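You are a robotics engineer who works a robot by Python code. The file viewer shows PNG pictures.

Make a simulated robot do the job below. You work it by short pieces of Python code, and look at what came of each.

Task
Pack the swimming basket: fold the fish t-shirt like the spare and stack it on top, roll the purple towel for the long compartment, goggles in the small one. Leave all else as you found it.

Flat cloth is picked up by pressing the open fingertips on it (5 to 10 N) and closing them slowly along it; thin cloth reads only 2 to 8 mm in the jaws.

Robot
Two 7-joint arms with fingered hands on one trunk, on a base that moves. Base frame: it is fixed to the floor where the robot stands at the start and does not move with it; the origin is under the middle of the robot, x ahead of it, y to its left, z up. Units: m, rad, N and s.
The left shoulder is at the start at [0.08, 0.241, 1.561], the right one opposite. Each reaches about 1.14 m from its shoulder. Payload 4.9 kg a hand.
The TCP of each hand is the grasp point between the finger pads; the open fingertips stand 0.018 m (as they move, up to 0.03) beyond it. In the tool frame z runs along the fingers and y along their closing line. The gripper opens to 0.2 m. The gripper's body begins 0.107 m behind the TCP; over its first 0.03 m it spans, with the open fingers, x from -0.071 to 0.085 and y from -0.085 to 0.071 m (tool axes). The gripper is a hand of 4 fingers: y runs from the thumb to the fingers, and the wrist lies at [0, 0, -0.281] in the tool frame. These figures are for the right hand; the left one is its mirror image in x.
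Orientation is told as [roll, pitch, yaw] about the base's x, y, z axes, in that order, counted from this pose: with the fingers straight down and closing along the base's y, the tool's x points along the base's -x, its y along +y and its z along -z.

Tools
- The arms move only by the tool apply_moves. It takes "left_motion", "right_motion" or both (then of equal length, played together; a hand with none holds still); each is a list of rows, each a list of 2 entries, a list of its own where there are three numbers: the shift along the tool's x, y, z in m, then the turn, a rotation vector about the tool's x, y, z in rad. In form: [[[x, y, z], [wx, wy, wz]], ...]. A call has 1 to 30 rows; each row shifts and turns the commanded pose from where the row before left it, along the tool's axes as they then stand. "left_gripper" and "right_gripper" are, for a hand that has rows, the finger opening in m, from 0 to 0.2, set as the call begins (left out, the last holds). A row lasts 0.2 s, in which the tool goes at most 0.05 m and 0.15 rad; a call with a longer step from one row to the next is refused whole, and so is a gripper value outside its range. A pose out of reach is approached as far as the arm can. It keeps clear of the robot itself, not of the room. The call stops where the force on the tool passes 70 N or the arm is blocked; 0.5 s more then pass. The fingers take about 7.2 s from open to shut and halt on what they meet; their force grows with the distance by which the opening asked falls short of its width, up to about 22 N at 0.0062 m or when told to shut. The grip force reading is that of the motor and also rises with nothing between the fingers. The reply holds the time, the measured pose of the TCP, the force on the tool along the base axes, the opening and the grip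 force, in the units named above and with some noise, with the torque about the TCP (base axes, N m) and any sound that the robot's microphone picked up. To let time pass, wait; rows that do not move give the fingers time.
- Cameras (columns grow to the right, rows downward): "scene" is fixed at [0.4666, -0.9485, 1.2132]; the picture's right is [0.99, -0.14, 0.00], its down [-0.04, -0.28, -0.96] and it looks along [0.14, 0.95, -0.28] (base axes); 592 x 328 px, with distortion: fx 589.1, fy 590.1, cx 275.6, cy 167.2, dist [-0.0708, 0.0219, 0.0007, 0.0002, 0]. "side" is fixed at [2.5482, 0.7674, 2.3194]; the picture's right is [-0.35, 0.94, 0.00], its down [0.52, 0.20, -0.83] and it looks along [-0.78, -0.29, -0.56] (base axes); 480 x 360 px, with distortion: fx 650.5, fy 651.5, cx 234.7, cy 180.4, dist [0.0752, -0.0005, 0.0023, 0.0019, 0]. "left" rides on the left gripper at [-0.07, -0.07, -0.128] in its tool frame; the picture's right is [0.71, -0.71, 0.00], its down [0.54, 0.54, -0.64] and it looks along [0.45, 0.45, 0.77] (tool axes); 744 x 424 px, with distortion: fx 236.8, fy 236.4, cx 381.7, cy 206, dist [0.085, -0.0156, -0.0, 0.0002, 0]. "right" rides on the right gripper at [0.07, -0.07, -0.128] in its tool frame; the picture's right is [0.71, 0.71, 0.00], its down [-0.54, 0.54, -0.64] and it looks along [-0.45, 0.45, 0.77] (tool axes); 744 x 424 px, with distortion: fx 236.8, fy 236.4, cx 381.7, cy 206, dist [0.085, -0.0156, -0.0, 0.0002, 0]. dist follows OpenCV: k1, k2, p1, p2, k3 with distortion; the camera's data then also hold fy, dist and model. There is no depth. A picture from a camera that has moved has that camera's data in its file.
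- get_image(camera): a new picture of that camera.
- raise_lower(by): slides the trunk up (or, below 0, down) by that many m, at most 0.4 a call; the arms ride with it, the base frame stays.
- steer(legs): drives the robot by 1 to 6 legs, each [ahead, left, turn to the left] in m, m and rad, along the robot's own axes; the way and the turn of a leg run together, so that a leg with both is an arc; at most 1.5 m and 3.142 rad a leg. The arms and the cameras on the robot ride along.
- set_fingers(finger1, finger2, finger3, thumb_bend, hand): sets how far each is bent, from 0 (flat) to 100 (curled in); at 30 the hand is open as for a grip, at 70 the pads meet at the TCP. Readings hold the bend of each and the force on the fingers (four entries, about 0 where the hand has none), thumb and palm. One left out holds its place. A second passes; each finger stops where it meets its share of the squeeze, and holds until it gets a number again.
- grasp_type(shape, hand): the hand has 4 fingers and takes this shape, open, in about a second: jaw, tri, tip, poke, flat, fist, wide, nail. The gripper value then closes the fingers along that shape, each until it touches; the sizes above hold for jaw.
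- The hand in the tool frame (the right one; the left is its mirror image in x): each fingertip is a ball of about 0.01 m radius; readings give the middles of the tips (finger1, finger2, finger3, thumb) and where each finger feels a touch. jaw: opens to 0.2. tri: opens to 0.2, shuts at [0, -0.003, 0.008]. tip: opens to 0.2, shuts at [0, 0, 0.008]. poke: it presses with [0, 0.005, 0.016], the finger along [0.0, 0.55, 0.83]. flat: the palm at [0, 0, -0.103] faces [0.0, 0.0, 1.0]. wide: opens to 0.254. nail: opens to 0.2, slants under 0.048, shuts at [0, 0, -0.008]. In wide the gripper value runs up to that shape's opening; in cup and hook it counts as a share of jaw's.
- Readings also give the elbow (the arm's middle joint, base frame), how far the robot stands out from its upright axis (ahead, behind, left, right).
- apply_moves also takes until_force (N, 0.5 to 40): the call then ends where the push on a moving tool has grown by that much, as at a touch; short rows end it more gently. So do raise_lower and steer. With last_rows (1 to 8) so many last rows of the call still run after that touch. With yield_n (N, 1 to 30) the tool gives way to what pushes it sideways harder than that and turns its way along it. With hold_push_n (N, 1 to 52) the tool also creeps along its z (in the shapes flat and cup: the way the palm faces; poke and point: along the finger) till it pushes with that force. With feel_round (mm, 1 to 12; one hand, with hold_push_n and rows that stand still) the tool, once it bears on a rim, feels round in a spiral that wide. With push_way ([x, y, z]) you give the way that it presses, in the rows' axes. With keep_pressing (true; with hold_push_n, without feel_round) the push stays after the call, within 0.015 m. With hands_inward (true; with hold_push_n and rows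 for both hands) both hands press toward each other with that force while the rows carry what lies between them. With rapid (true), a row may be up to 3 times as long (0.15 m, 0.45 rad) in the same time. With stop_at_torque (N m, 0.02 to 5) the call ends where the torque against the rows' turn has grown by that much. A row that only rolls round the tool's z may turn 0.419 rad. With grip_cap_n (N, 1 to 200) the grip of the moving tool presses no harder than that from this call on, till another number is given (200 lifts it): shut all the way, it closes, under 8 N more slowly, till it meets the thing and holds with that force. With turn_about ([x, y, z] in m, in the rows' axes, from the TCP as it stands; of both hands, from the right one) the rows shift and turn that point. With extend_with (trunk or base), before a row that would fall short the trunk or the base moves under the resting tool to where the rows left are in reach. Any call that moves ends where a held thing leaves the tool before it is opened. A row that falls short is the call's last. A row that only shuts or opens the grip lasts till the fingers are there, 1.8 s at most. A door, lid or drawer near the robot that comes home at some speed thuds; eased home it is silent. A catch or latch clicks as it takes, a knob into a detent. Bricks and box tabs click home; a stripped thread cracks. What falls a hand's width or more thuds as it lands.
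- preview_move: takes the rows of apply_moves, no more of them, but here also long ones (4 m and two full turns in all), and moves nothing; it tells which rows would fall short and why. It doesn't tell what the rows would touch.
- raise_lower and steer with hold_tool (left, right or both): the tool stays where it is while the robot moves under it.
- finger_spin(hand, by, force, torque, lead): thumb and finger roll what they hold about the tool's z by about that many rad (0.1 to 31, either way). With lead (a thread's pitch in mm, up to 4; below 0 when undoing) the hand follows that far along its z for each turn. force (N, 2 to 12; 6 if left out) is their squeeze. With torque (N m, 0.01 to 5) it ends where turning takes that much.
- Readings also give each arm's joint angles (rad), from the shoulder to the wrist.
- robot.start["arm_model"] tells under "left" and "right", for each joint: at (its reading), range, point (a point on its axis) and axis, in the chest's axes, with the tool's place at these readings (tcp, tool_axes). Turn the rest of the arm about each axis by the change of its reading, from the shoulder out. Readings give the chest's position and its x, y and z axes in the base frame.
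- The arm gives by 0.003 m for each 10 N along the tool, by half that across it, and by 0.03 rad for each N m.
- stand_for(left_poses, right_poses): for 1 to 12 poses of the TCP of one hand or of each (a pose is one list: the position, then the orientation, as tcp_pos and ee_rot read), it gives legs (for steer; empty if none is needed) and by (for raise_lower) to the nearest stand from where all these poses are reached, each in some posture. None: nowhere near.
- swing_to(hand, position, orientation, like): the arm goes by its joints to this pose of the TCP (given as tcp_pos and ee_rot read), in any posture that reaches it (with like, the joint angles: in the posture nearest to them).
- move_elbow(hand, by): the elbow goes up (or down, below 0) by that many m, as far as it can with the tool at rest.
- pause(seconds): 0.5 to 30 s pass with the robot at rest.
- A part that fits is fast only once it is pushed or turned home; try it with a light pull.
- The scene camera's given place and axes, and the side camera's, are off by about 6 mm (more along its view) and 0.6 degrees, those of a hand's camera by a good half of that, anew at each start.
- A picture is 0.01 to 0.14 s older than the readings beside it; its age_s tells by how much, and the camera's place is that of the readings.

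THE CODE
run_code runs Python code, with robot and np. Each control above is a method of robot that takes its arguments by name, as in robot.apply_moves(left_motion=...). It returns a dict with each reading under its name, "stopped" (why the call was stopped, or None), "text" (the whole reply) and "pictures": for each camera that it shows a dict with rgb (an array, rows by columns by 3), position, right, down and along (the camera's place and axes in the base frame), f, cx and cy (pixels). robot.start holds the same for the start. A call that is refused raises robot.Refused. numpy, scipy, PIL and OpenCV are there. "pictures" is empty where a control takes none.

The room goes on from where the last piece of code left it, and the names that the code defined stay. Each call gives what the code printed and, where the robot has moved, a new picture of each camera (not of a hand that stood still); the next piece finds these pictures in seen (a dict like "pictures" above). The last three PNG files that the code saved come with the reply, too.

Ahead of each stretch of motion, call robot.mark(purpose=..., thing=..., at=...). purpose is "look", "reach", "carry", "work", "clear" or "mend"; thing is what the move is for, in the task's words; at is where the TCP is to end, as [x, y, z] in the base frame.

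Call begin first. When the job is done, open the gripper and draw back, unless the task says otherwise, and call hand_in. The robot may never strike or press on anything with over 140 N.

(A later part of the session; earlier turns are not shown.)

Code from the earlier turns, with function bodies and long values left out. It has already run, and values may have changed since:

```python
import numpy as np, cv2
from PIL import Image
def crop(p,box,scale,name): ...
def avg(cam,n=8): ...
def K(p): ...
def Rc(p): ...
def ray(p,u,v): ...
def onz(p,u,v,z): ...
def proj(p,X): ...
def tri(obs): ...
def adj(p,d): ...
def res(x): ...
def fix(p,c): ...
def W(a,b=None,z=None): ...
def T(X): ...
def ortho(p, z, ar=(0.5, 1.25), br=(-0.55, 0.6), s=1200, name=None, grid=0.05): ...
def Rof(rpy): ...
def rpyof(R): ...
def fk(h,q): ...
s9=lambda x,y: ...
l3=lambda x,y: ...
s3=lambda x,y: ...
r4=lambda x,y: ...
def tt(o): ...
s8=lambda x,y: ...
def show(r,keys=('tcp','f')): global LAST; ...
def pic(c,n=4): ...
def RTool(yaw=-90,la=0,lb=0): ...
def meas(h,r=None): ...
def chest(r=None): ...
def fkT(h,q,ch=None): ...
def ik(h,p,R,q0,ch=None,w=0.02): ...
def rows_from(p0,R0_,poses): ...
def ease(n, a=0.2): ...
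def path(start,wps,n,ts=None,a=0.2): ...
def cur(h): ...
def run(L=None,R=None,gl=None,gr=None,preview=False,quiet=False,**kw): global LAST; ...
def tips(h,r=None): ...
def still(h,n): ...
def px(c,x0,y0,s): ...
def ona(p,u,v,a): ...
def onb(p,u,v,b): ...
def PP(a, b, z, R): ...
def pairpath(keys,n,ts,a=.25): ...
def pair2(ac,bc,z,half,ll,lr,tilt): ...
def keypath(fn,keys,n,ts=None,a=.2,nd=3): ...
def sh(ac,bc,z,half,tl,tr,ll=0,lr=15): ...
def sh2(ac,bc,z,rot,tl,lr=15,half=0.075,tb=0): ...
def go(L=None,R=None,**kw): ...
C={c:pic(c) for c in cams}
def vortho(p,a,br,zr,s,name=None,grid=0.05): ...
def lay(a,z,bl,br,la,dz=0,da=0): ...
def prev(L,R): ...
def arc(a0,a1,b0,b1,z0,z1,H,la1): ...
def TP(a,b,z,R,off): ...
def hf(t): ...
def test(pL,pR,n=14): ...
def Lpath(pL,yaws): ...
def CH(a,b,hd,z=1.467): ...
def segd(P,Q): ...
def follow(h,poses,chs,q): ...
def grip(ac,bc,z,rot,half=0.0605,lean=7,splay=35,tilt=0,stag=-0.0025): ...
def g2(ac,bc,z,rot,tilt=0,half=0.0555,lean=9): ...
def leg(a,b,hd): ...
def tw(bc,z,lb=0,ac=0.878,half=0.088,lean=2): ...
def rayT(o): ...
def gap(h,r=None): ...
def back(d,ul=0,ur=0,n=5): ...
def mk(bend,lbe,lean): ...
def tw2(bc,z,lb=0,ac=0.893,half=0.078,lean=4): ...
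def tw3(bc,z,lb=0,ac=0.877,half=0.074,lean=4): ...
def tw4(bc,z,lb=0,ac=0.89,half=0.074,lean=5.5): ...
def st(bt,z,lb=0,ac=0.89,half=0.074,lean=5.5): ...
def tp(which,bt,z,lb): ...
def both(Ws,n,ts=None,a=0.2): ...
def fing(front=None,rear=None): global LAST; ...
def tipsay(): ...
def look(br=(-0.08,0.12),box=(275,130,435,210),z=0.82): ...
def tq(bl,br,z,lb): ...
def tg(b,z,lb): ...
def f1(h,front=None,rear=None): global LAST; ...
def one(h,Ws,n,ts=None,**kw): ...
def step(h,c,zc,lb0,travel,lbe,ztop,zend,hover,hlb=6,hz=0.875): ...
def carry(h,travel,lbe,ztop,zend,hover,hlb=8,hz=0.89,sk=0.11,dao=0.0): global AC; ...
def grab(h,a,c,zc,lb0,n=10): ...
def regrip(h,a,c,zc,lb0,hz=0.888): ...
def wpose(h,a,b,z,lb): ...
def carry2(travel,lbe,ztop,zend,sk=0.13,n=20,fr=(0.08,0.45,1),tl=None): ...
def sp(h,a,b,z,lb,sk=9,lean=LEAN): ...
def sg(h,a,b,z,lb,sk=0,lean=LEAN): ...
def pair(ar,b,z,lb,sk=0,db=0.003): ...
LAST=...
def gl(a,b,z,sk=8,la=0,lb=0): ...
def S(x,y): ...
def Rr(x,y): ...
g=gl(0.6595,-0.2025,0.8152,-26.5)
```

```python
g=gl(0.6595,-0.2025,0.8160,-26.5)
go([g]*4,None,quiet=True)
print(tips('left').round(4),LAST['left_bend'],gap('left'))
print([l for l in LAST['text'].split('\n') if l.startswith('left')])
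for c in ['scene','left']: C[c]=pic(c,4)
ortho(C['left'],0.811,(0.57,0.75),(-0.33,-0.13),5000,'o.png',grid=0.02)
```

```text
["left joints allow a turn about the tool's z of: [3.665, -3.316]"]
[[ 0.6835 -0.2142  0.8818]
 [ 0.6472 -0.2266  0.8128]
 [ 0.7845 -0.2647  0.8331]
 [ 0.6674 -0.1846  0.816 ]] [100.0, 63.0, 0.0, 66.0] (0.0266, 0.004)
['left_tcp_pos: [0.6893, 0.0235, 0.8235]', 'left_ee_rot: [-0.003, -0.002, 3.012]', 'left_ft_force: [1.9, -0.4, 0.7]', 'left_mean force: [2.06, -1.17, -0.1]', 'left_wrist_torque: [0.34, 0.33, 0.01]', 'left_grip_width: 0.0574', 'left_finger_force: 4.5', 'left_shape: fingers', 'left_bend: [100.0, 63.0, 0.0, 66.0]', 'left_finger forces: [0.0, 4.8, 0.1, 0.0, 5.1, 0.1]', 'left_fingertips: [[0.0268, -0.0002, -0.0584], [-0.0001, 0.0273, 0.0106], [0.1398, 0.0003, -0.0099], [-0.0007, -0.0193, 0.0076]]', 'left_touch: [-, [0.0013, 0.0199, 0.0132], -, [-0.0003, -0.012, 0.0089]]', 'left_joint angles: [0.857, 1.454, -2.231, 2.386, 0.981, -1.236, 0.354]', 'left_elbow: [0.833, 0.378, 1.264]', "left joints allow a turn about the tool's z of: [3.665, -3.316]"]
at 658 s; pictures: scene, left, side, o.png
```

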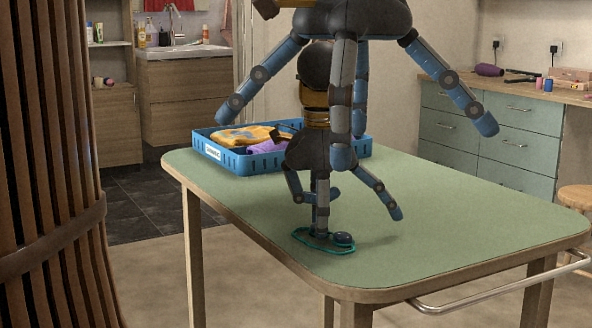

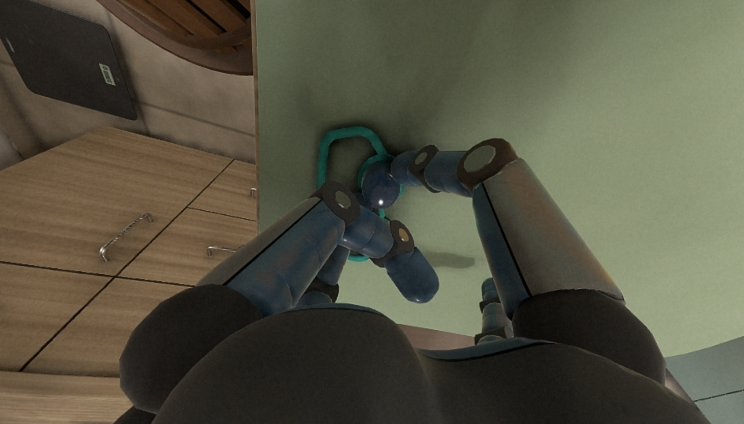

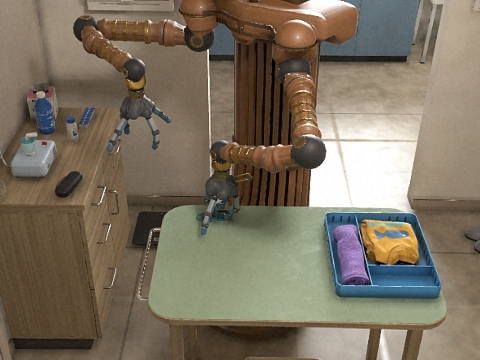

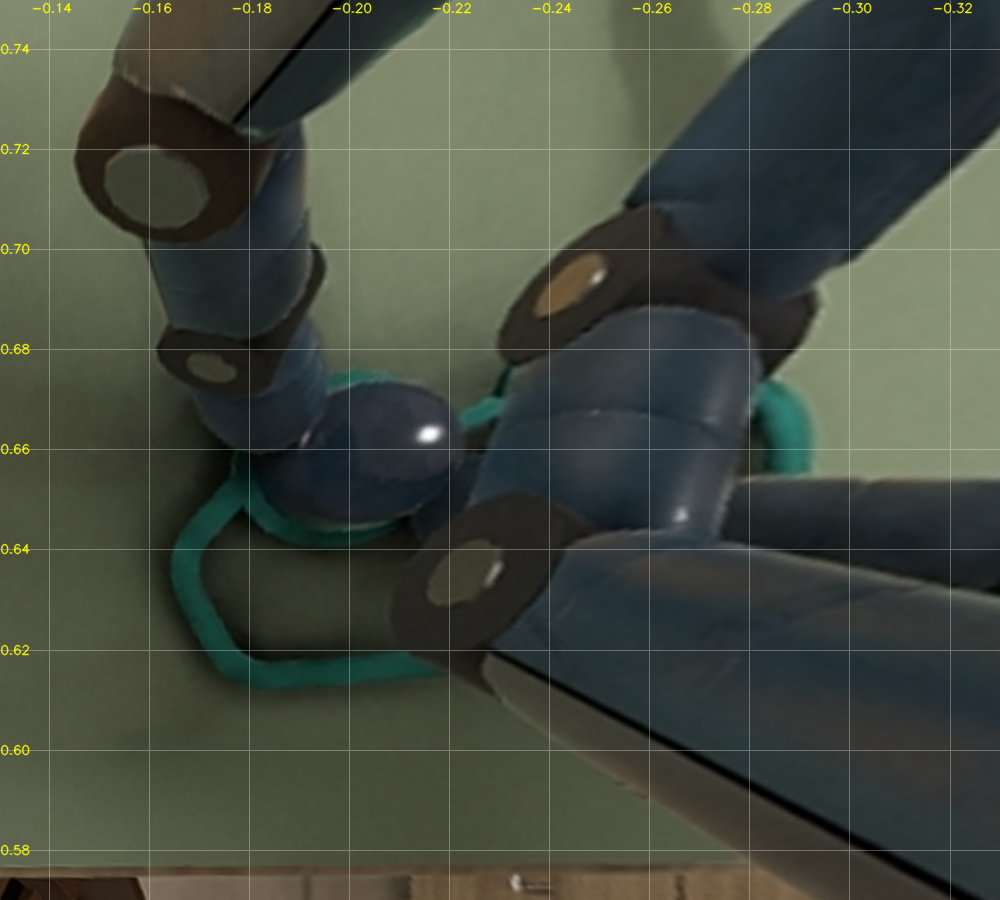

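```python
Wg=[gl(0.662,-0.2015,0.845,-26.5),gl(0.70,-0.185,0.875,-27),gl(0.88,-0.06,0.895,-30),gl(1.0,0.17,0.92,-34),gl(1.021,0.40,0.915,-37.5),gl(1.022,0.438,0.888,-37.5)]
P=path(cur('left'),Wg,30,ts=[0.9,1.5,2.9,4.3,5.6,6.3],a=0.15)
rw=rows_from(*cur('left'),P);print(max(np.linalg.norm(x[0]) for x in rw),[round(p[0][2],3) for p in P[:8]])
t=robot.preview_move(left_motion=rw)['text'];print(t)
if 'every row is in reach' in t:
    robot.mark(purpose='carry',thing='goggles',at=list(W(1.022,0.438,0.896)))
    r=run(P,None)
    print(tips('left').round(4),LAST['left_bend'],gap('left'))
    print([l for l in LAST['text'].split('\n') if l.startswith('left_t')])
    for c in ['scene','left','side']: C[c]=pic(c,6)
    z=(tips('left')[1][2]+tips('left')[3][2])/2
    a=ortho(C['left'],z-0.009,(0.92,1.12),(0.29,0.55),2800,grid=0.02);b=ortho(C['left'],0.848,(0.92,1.12),(0.29,0.55),2800,grid=0.02)
    Image.fromarray(np.hstack([a,b])).save('o.png')
    crop(C['side'],(345,215,450,305),10,'v.png');crop(C['scene'],(250,60,390,160),9,'s.png')
```

```text
0.0518306215496645 [np.float64(0.825), np.float64(0.827), np.float64(0.83), np.float64(0.836), np.float64(0.845), np.float64(0.854), np.float64(0.868), np.float64(0.88)]
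every row is in reach
left fingertips at the last pose, as now bent (base frame): [[0.848, 0.738, 0.954], [0.815, 0.721, 0.886], [0.957, 0.702, 0.907], [0.83, 0.766, 0.889]]
Traceback (most recent call last):
  File "code218", line 7, in <module>
    r=run(P,None)
  File "code11", line 31, in run
    r=robot.apply_moves(**args,**kw)
Refused: row 22 steps farther than a row can; nothing moved
at 658 s; pictures: scene, side
```

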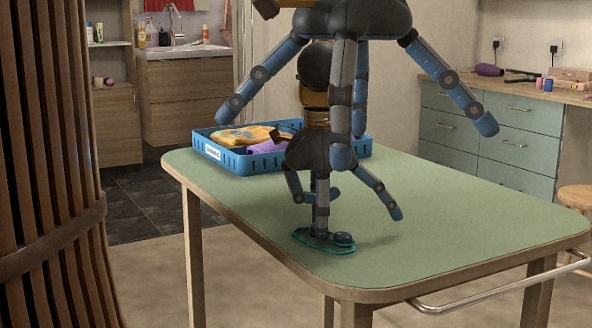

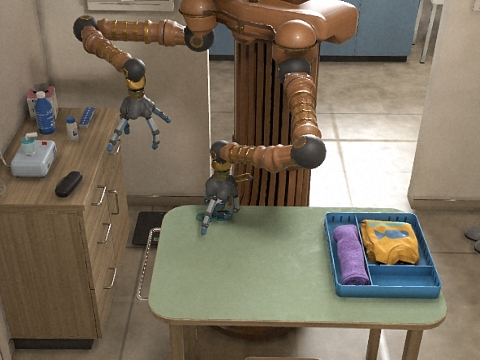

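```python
P=path(cur('left'),Wg,30,ts=[0.75,1.3,2.75,4.3,5.8,6.4],a=0.14)
rw=rows_from(*cur('left'),P);mx=max(np.linalg.norm(x[0]) for x in rw);print(mx)
t=robot.preview_move(left_motion=rw)['text'];print(t)
if 'every row is in reach' in t and mx<0.05:
    robot.mark(purpose='carry',thing='goggles',at=list(W(1.022,0.438,0.896)))
    r=run(P,None)
    print(tips('left').round(4),LAST['left_bend'],gap('left'))
    print([l for l in LAST['text'].split('\n') if l.startswith('left_t')])
    for c in ['scene','left','side']: C[c]=pic(c,6)
    z=(tips('left')[1][2]+tips('left')[3][2])/2
    a=ortho(C['left'],z-0.009,(0.92,1.12),(0.29,0.55),2800,grid=0.02);b=ortho(C['left'],0.848,(0.92,1.12),(0.29,0.55),2800,grid=0.02)
    Image.fromarray(np.hstack([a,b])).save('o.png')
    crop(C['side'],(345,215,450,305),10,'v.png');crop(C['scene'],(250,60,390,160),9,'s.png')
```

```text
0.04477542697747971
every row is in reach
left fingertips at the last pose, as now bent (base frame): [[0.848, 0.739, 0.955], [0.815, 0.721, 0.886], [0.956, 0.702, 0.907], [0.83, 0.766, 0.89]]
t 660.6 stopped stopped in row 13 (left hand): the held thing left the tool; the commanded pose is now the measured one
left T [ 0.8482 -0.0903  0.899 ] rpyT [  0.1   0.1 150.8] F [ 0.7 -1.4 -2.1] w 0.0551 gf 0.1 ff [0.0, 0.0, 0.0, 0.0, 0.0, 0.0]
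right T [ 0.5011 -0.5209  1.0656] rpyT [ -0.1   0.1 -40.9] F [ 0.9 -1.8  1. ] w 0.1414 gf 0.1 ff [0.0, 0.0, 0.0, 0.0, 0.0, 0.0]
["left joints allow a turn about the tool's z of: [2.793, -3.491]", 'stopped in row 13 (left hand): the held thing left the tool; the commanded pose is now the measured one']
[[ 0.8717 -0.103   0.9575]
 [ 0.8378 -0.1102  0.8905]
 [ 0.9701 -0.1587  0.9092]
 [ 0.8573 -0.0749  0.8938]] [100.0, 65.0, 0.0, 66.0] (0.0203, 0.0023)
['left_tcp_pos: [0.8314, 0.1908, 0.899]']
at 661 s; pictures: scene, left, side, o.png, v.png, s.png
```

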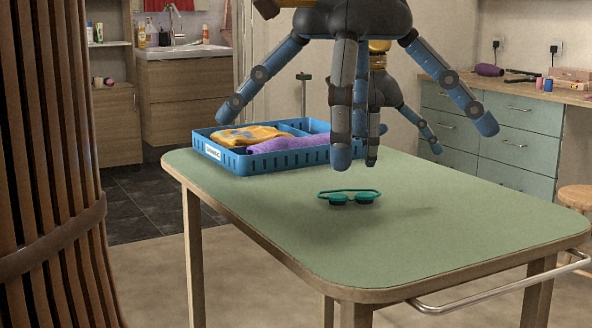

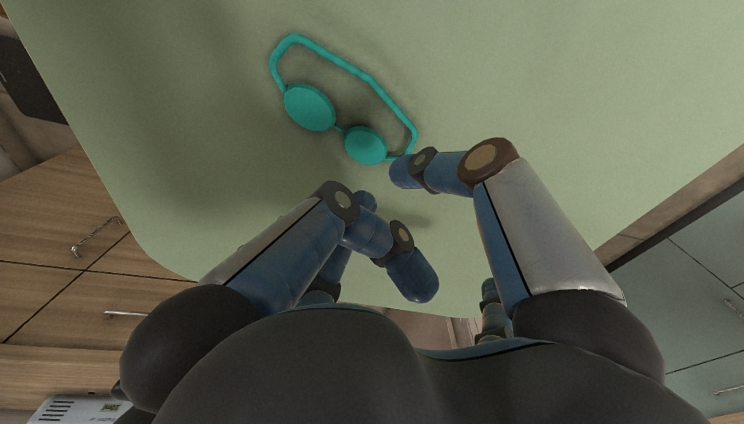

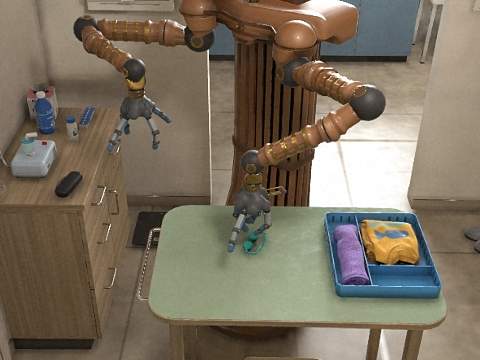

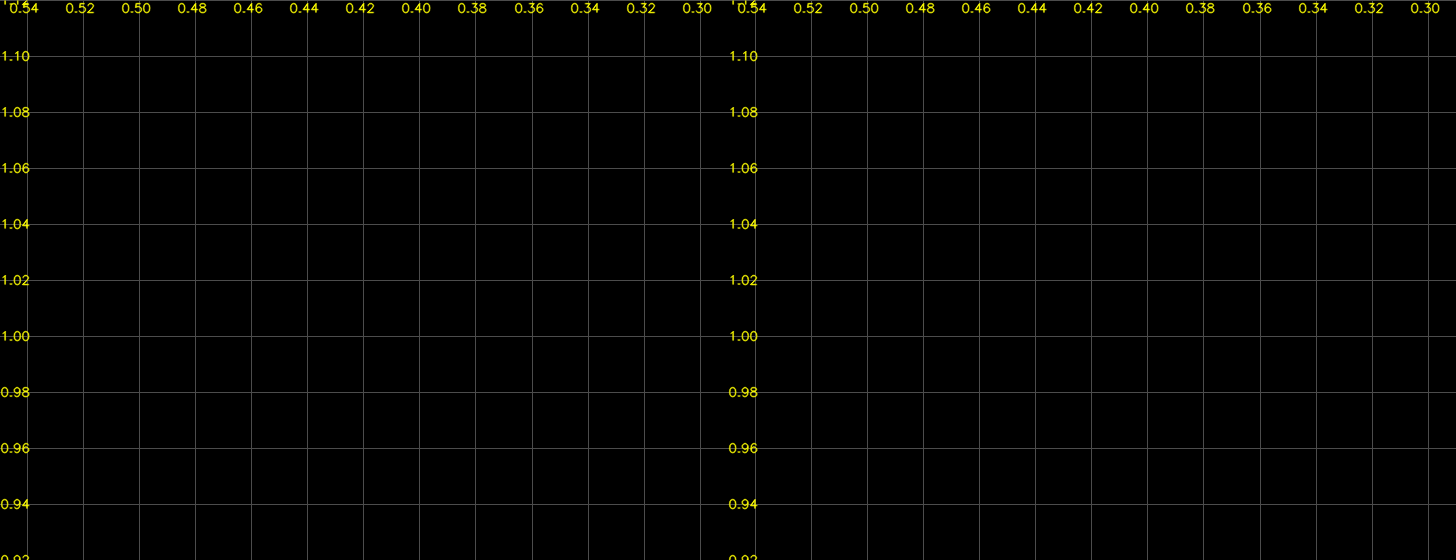

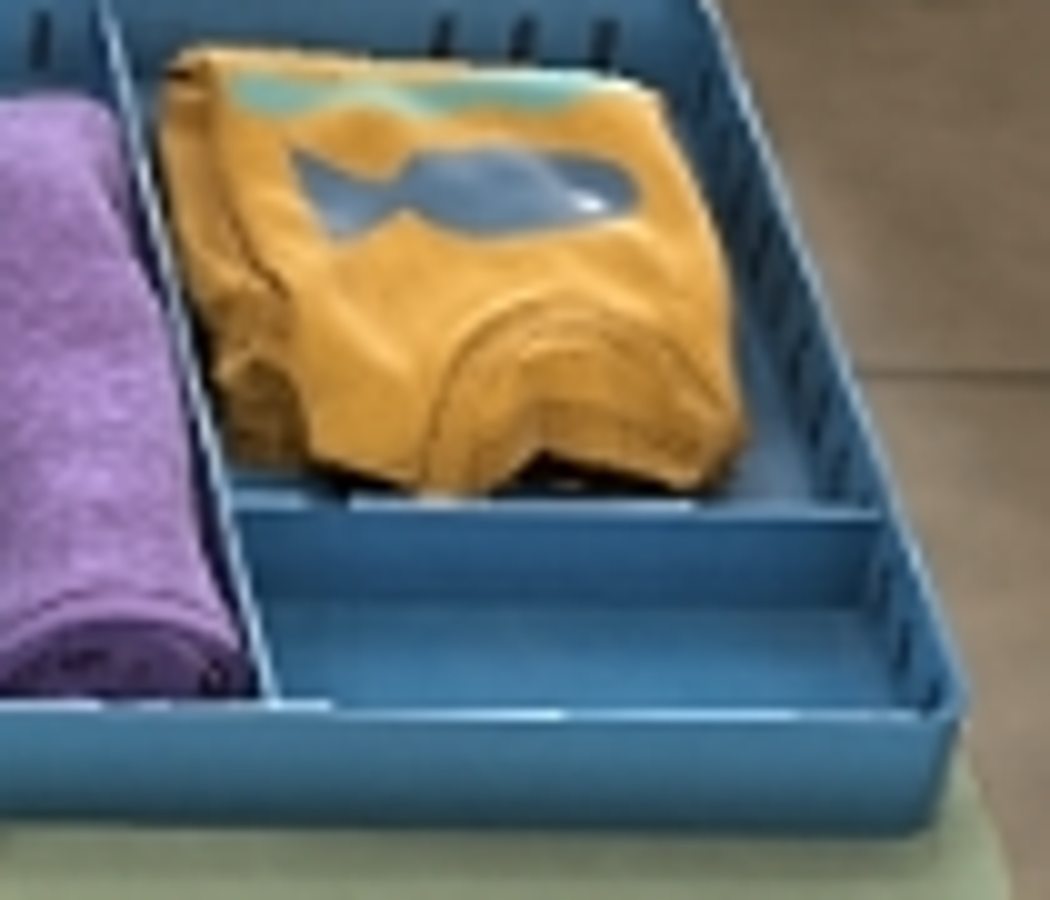

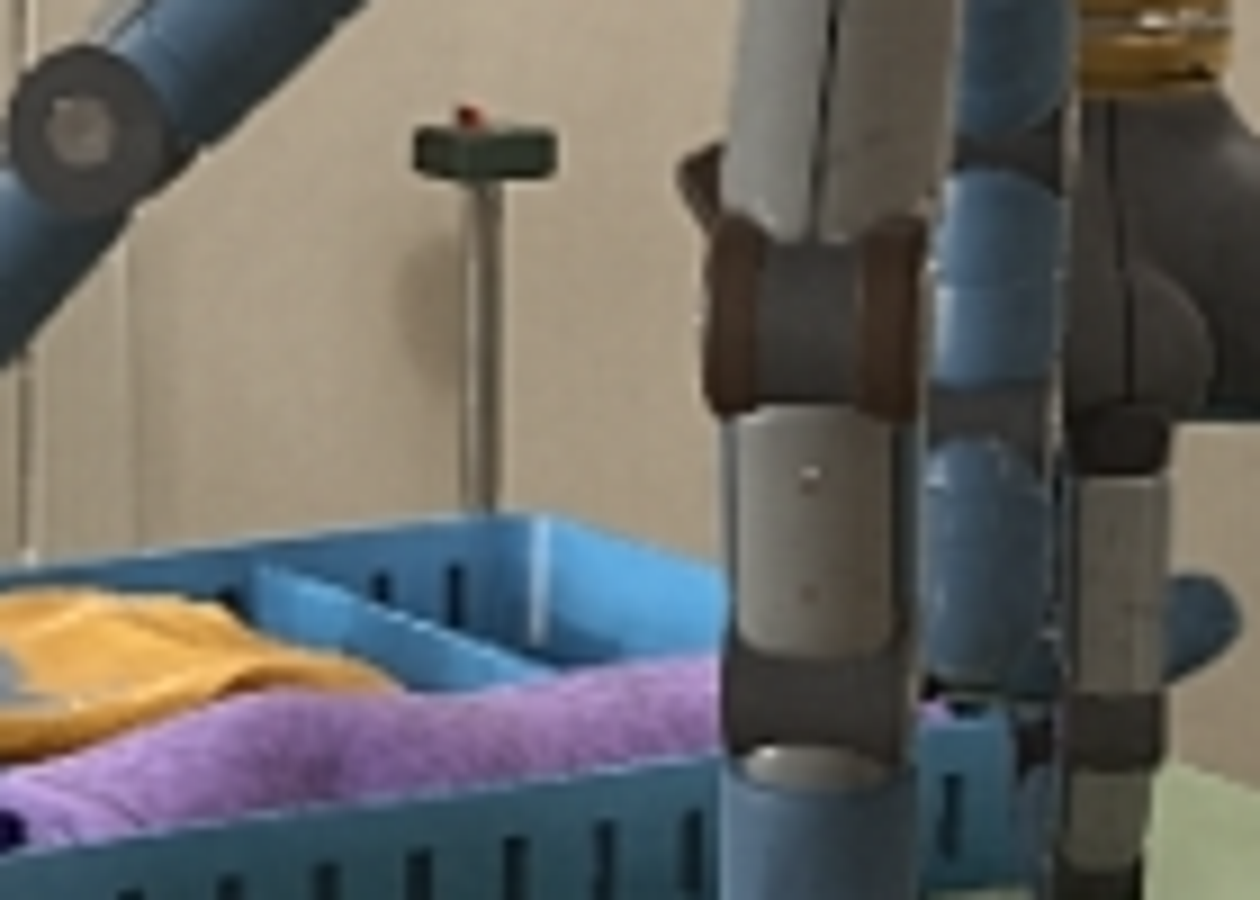

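```python
print(LAST['text'][-600:])
for c in ['scene','left','side','right']: C[c]=pic(c,8)
ortho(C['left'],0.812,(0.72,0.92),(-0.17,0.03),4800,'o.png',grid=0.02)
crop(C['scene'],(305,175,395,220),15,'s.png')
crop(C['left'],(255,20,435,180),6,'v.png')
```

```text
8, 0.0081], [-0.1459, -0.0004, -0.0144], [0.0002, -0.0806, 0.0095]]
right_joint angles: [0.941, 1.623, -1.578, 2.368, 1.6, -1.529, -0.143]
right_elbow: [0.397, -0.664, 1.365]
left joints allow a turn about the tool's z of: [2.793, -3.491]
trunk travel left (down, up): [-0.359, 0.481]
robot x, y, heading: [0.2608, 0.0104, -0.384]
stands out: [0.64, 0.3, 0.74, 0.65]
chest position: [0.2667, 0.0104, 1.3411]
chest axes: [[0.9282, -0.372, -0.0038], [0.372, 0.9282, -0.0005], [0.0037, -0.001, 1.0]]
stopped in row 13 (left hand): the held thing left the tool; the commanded pose is now the measured one
at 661 s; pictures: o.png, s.png, v.png
```

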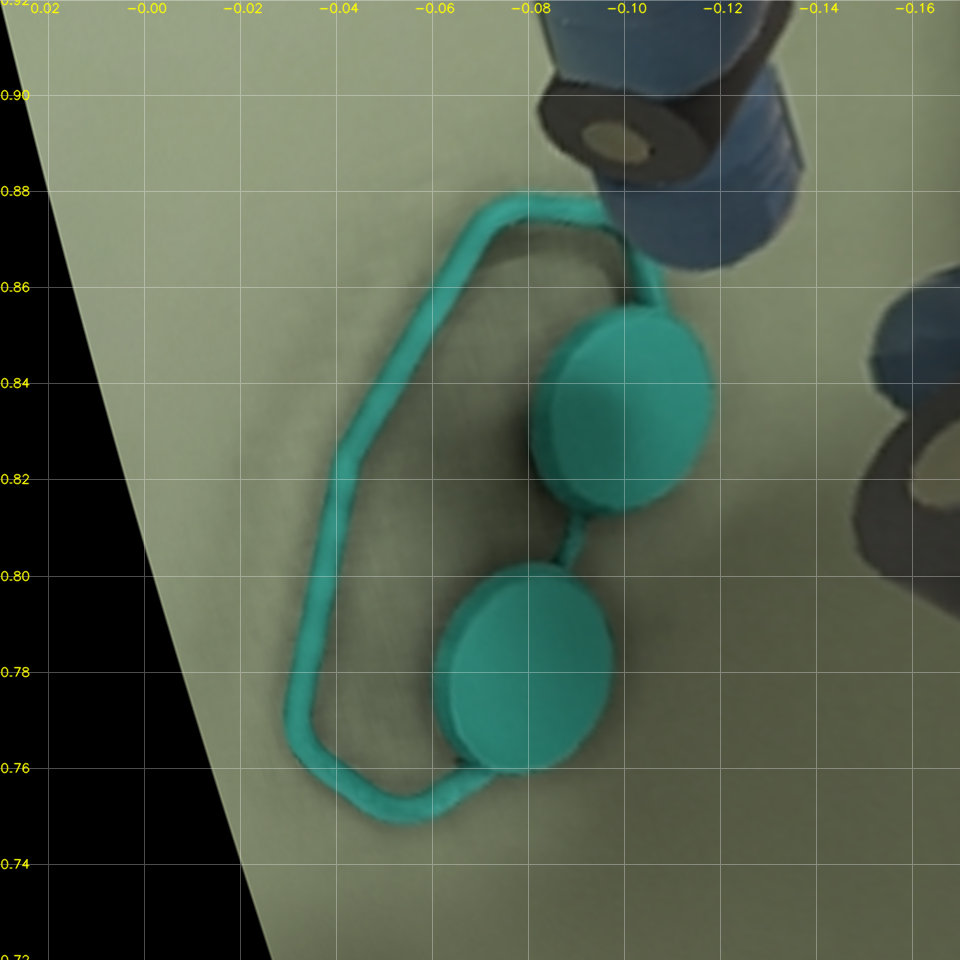

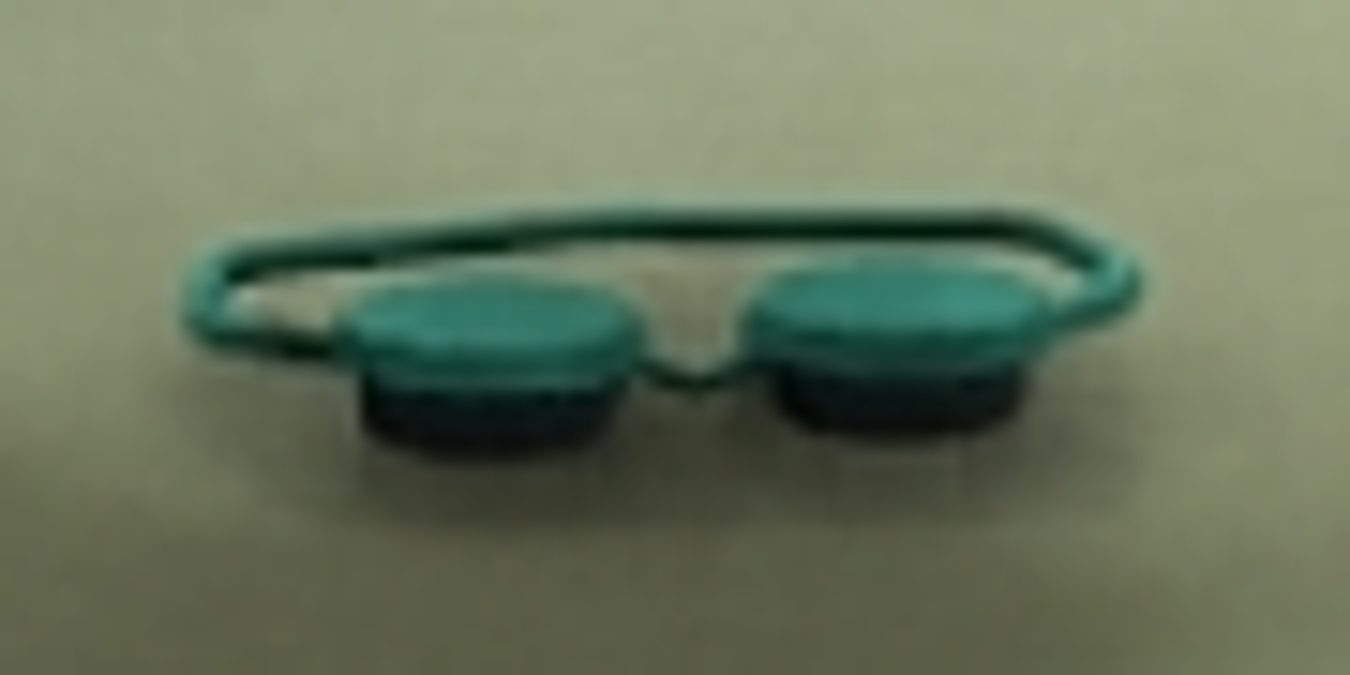

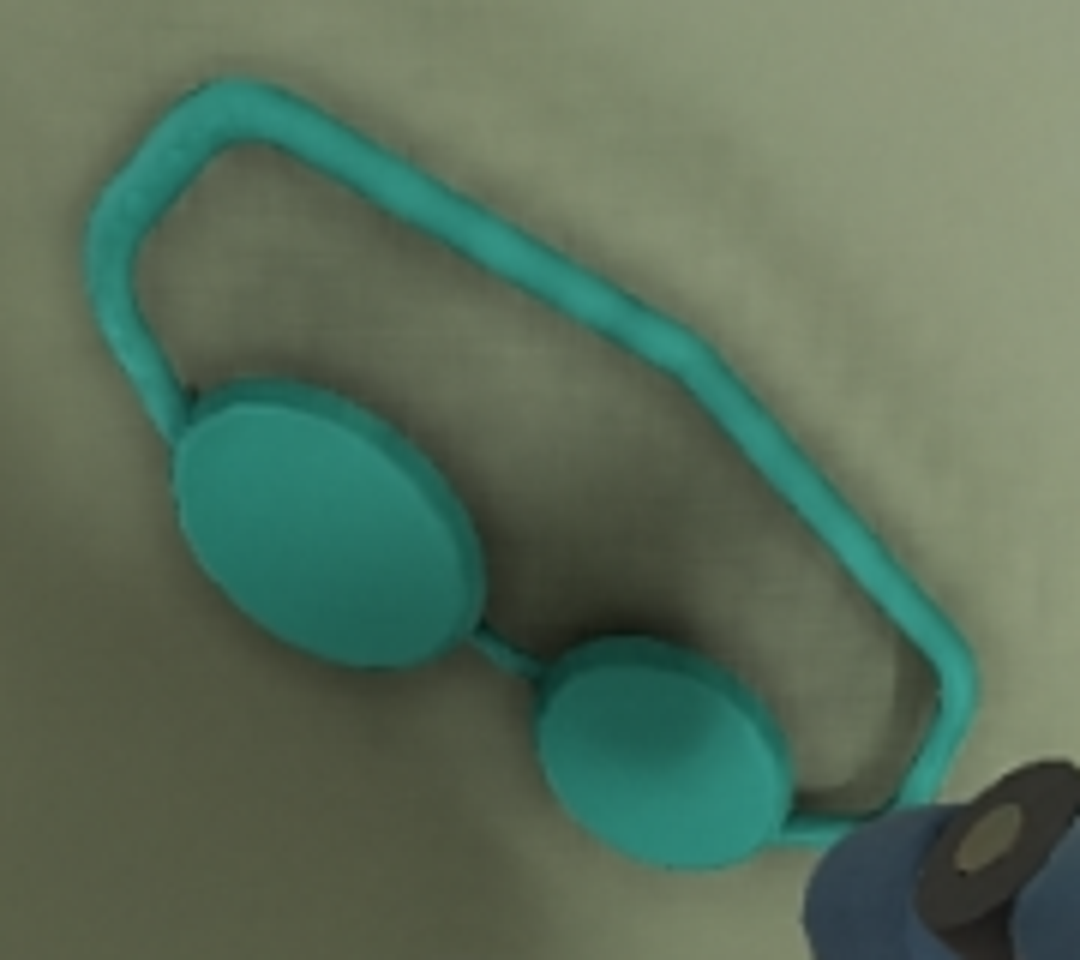

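```python
gc=(0.8074,-0.0905)
P=path(cur('left'),[gl(gc[0]+0.004,gc[1],0.85,-22.5,0,3),gl(*gc,0.832,-21.3,0,4),gl(*gc,0.8162,-21.3,0,4)],12,ts=[1.5,2.2,3.0])
t=robot.preview_move(left_motion=rows_from(*cur('left'),P))['text'];print(t)
if 'every row is in reach' in t:
    robot.mark(purpose='mend',thing='goggles',at=list(W(*gc,0.824)))
    f1('left',62,63)
    go(P,None,grip_cap_n=18,quiet=True);print(tips('left').round(4),LAST['left_bend'],gap('left'))
    print([l for l in LAST['text'].split('\n') if l.startswith('left')])
    for c in ['scene','left','right']: C[c]=pic(c,6)
    ortho(C['left'],0.815,(0.72,0.92),(-0.17,0.03),4800,'o.png',grid=0.02)
    crop(C['scene'],(305,160,395,220),15,'s.png')
```

```text
every row is in reach
left fingertips at the last pose, as now bent (base frame): [[0.819, 0.18, 0.882], [0.792, 0.155, 0.818], [0.933, 0.172, 0.835], [0.793, 0.195, 0.818]]
t 662.5 left [100.0, 62.0, 0.0, 63.0] (0.0289, 0.0055)
["left joints allow a turn about the tool's z of: [3.142, -3.84]"]
[[ 0.8335 -0.096   0.8829]
 [ 0.7955 -0.1185  0.8186]
 [ 0.9369 -0.1413  0.8342]
 [ 0.8126 -0.0712  0.821 ]] [100.0, 62.0, 0.0, 64.0] (0.03, 0.005)
['left_tcp_pos: [0.7922, 0.1774, 0.8247]', 'left_ee_rot: [0.072, -0.003, 3.096]', 'left_ft_force: [1.0, -0.4, -0.2]', 'left_wrist_torque: [0.14, 0.16, 0.17]', 'left_grip_width: 0.0532', 'left_finger_force: 0.1', 'left_shape: fingers', 'left_bend: [100.0, 62.0, 0.0, 64.0]', 'left_finger forces: [0.0, 0.0, 0.0, 0.0, 0.1, 0.0]', 'left_fingertips: [[0.0268, -0.0002, -0.0584], [0.0, 0.03, 0.0083], [0.1398, 0.0003, -0.0099], [-0.0016, -0.02, 0.0023]]', 'left_joint angles: [1.286, 1.618, -2.267, 2.286, 1.117, -0.96, -0.129]', 'left_elbow: [0.727, 0.539, 1.335]', "left joints allow a turn about the tool's z of: [3.142, -3.84]"]
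at 665 s; pictures: scene, left, side, o.png, s.png
```

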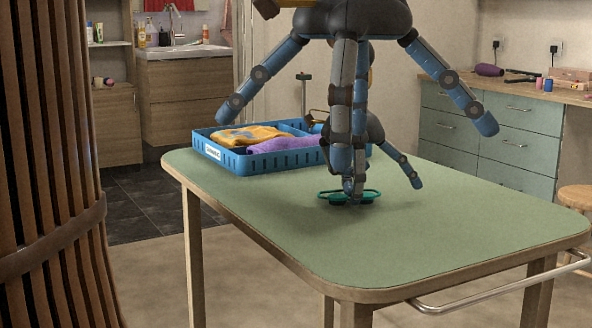

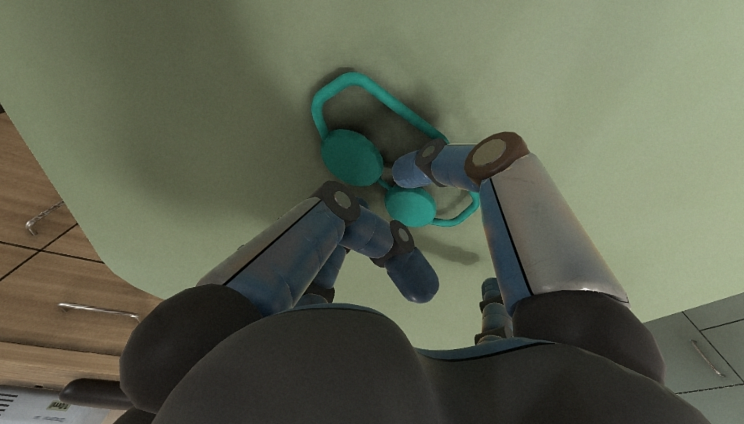

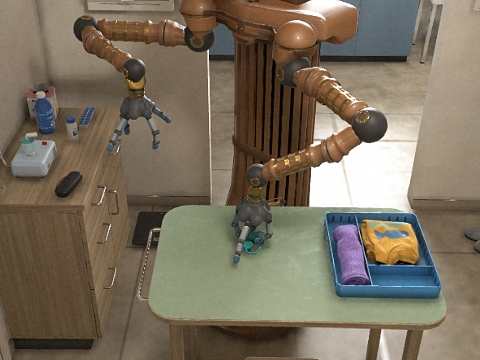

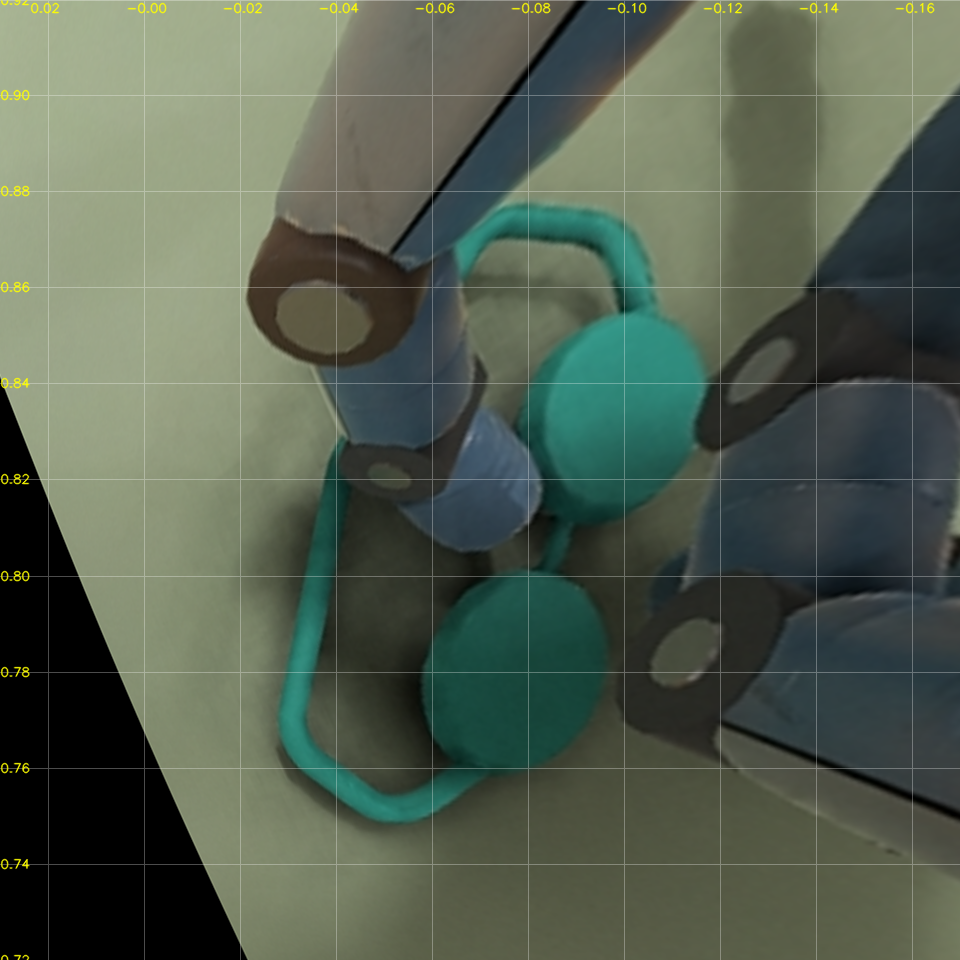

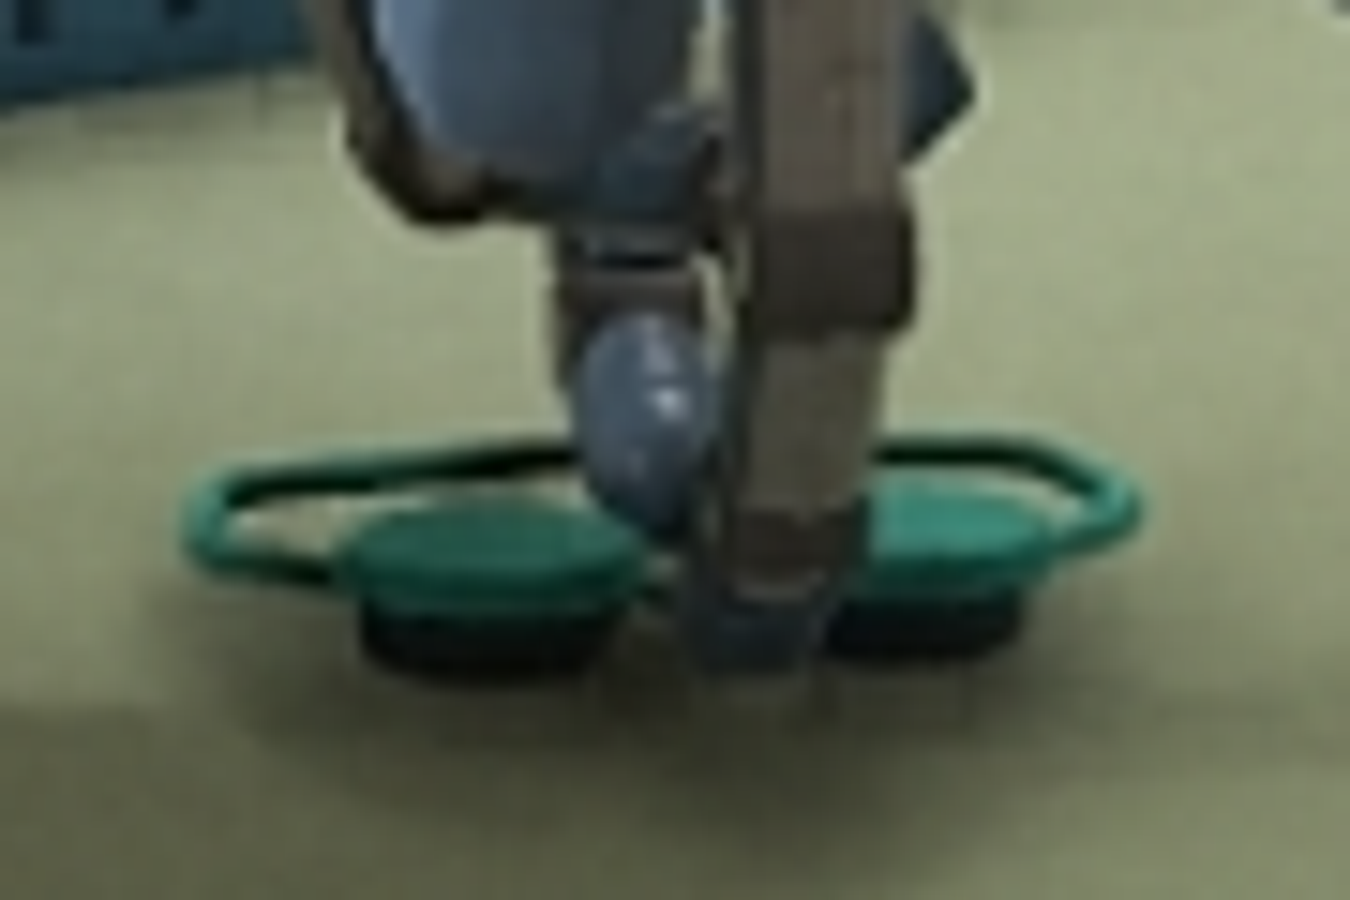

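```python
f1('left',58,59)
g=gl(0.8062,-0.0915,0.8148,-21.3,0,4)
go([g]*4,None,quiet=True);print(tips('left').round(4),LAST['left_bend'],gap('left'))
print([l for l in LAST['text'].split('\n') if l.startswith('left_f') or l.startswith('left_to')])
for c in ['scene','left']: C[c]=pic(c,4)
ortho(C['left'],0.815,(0.72,0.92),(-0.17,0.03),4800,'o.png',grid=0.02)
```

```text
t 666.7 left [100.0, 57.0, 0.0, 59.0] (0.0562, 0.0034)
["left joints allow a turn about the tool's z of: [3.142, -3.84]"]
[[ 0.8325 -0.0974  0.881 ]
 [ 0.7908 -0.1306  0.8174]
 [ 0.936  -0.1426  0.8323]
 [ 0.8188 -0.0583  0.8126]] [100.0, 57.0, 0.0, 59.0] (0.0577, 0.0026)
['left_ft_force: [1.8, -1.1, 0.2]', 'left_finger_force: 0.1', 'left_finger forces: [0.0, 0.0, 0.1, 0.0, 0.1, 0.0]', 'left_fingertips: [[0.0268, -0.0002, -0.0584], [0.0005, 0.0415, 0.0083], [0.1398, 0.0003, -0.0099], [-0.0001, -0.0362, 0.0077]]']
at 668 s; pictures: scene, left, side, o.png
```

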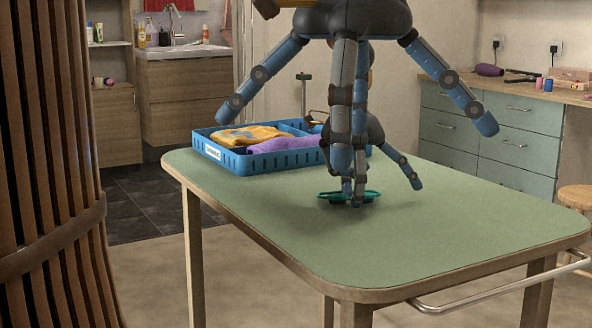

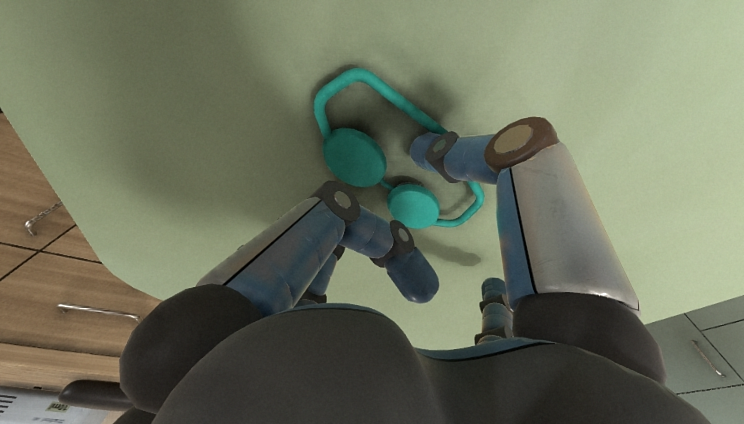

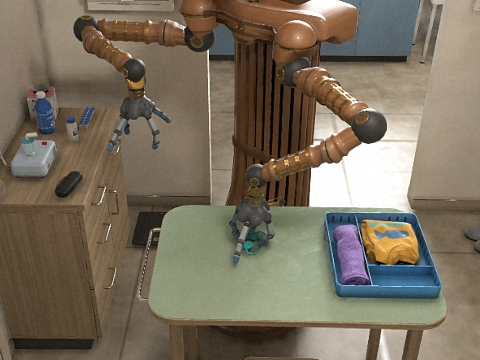

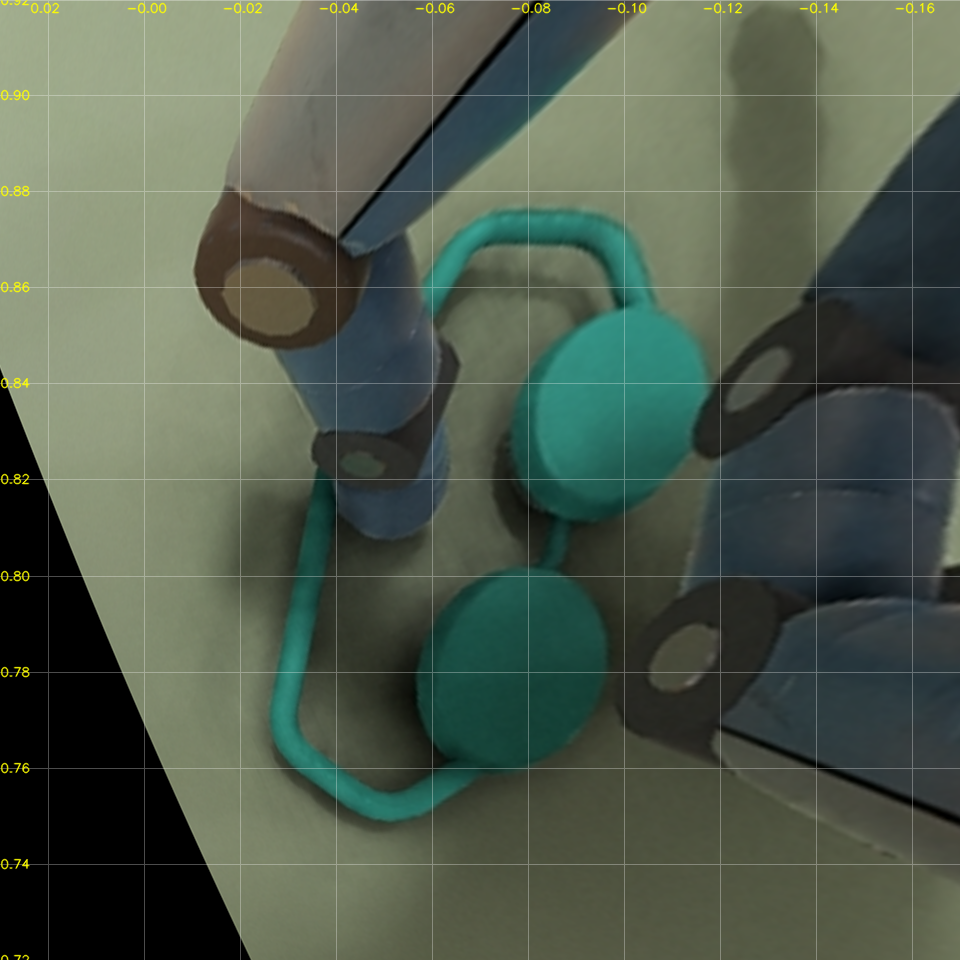

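```python
f1('left',73,73)
print(tips('left').round(4),[l for l in LAST['text'].split('\n') if l.startswith('left_f') or l.startswith('left_to')])
g=gl(0.8062,-0.0915,0.8150,-21.3,0,4)
go([g]*5,None,quiet=True);print(tips('left').round(4),LAST['left_bend'],gap('left'))
print([l for l in LAST['text'].split('\n') if l.startswith('left_f') or l.startswith('left_to')])
for c in ['scene','left']: C[c]=pic(c,4)
ortho(C['left'],0.815,(0.72,0.92),(-0.17,0.03),4800,'o.png',grid=0.02)
crop(C['scene'],(305,160,395,220),15,'s.png')
```

```text
t 669.0 left [100.0, 62.0, 0.0, 70.0] (0.0153, 0.01)
[[ 0.8324 -0.0973  0.881 ]
 [ 0.7956 -0.1178  0.8137]
 [ 0.9359 -0.1424  0.8323]
 [ 0.8079 -0.0844  0.8174]] ['left_ft_force: [1.2, 0.3, -0.2]', 'left_finger_force: 0.3', 'left_finger forces: [0.1, 0.0, 0.1, 0.0, 0.2, 0.0]', 'left_fingertips: [[0.0268, -0.0002, -0.0584], [0.0003, 0.0277, 0.0111], [0.1398, 0.0003, -0.0099], [-0.0006, -0.0076, 0.0049]]']
["left joints allow a turn about the tool's z of: [3.142, -3.84]"]
[[ 0.8324 -0.0974  0.8813]
 [ 0.8012 -0.1033  0.8157]
 [ 0.9358 -0.1427  0.8326]
 [ 0.8067 -0.0895  0.8202]] [100.0, 69.0, 0.0, 73.0] (-0.0055, 0.0047)
['left_ft_force: [1.2, -0.4, 0.5]', 'left_finger_force: 0.2', 'left_finger forces: [0.1, 0.0, 0.1, 0.1, 0.1, 0.0]', 'left_fingertips: [[0.0268, -0.0002, -0.0584], [0.0002, 0.012, 0.0083], [0.1398, 0.0003, -0.0099], [0.0002, -0.0025, 0.0027]]']
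at 670 s; pictures: scene, left, side, o.png, s.png
```

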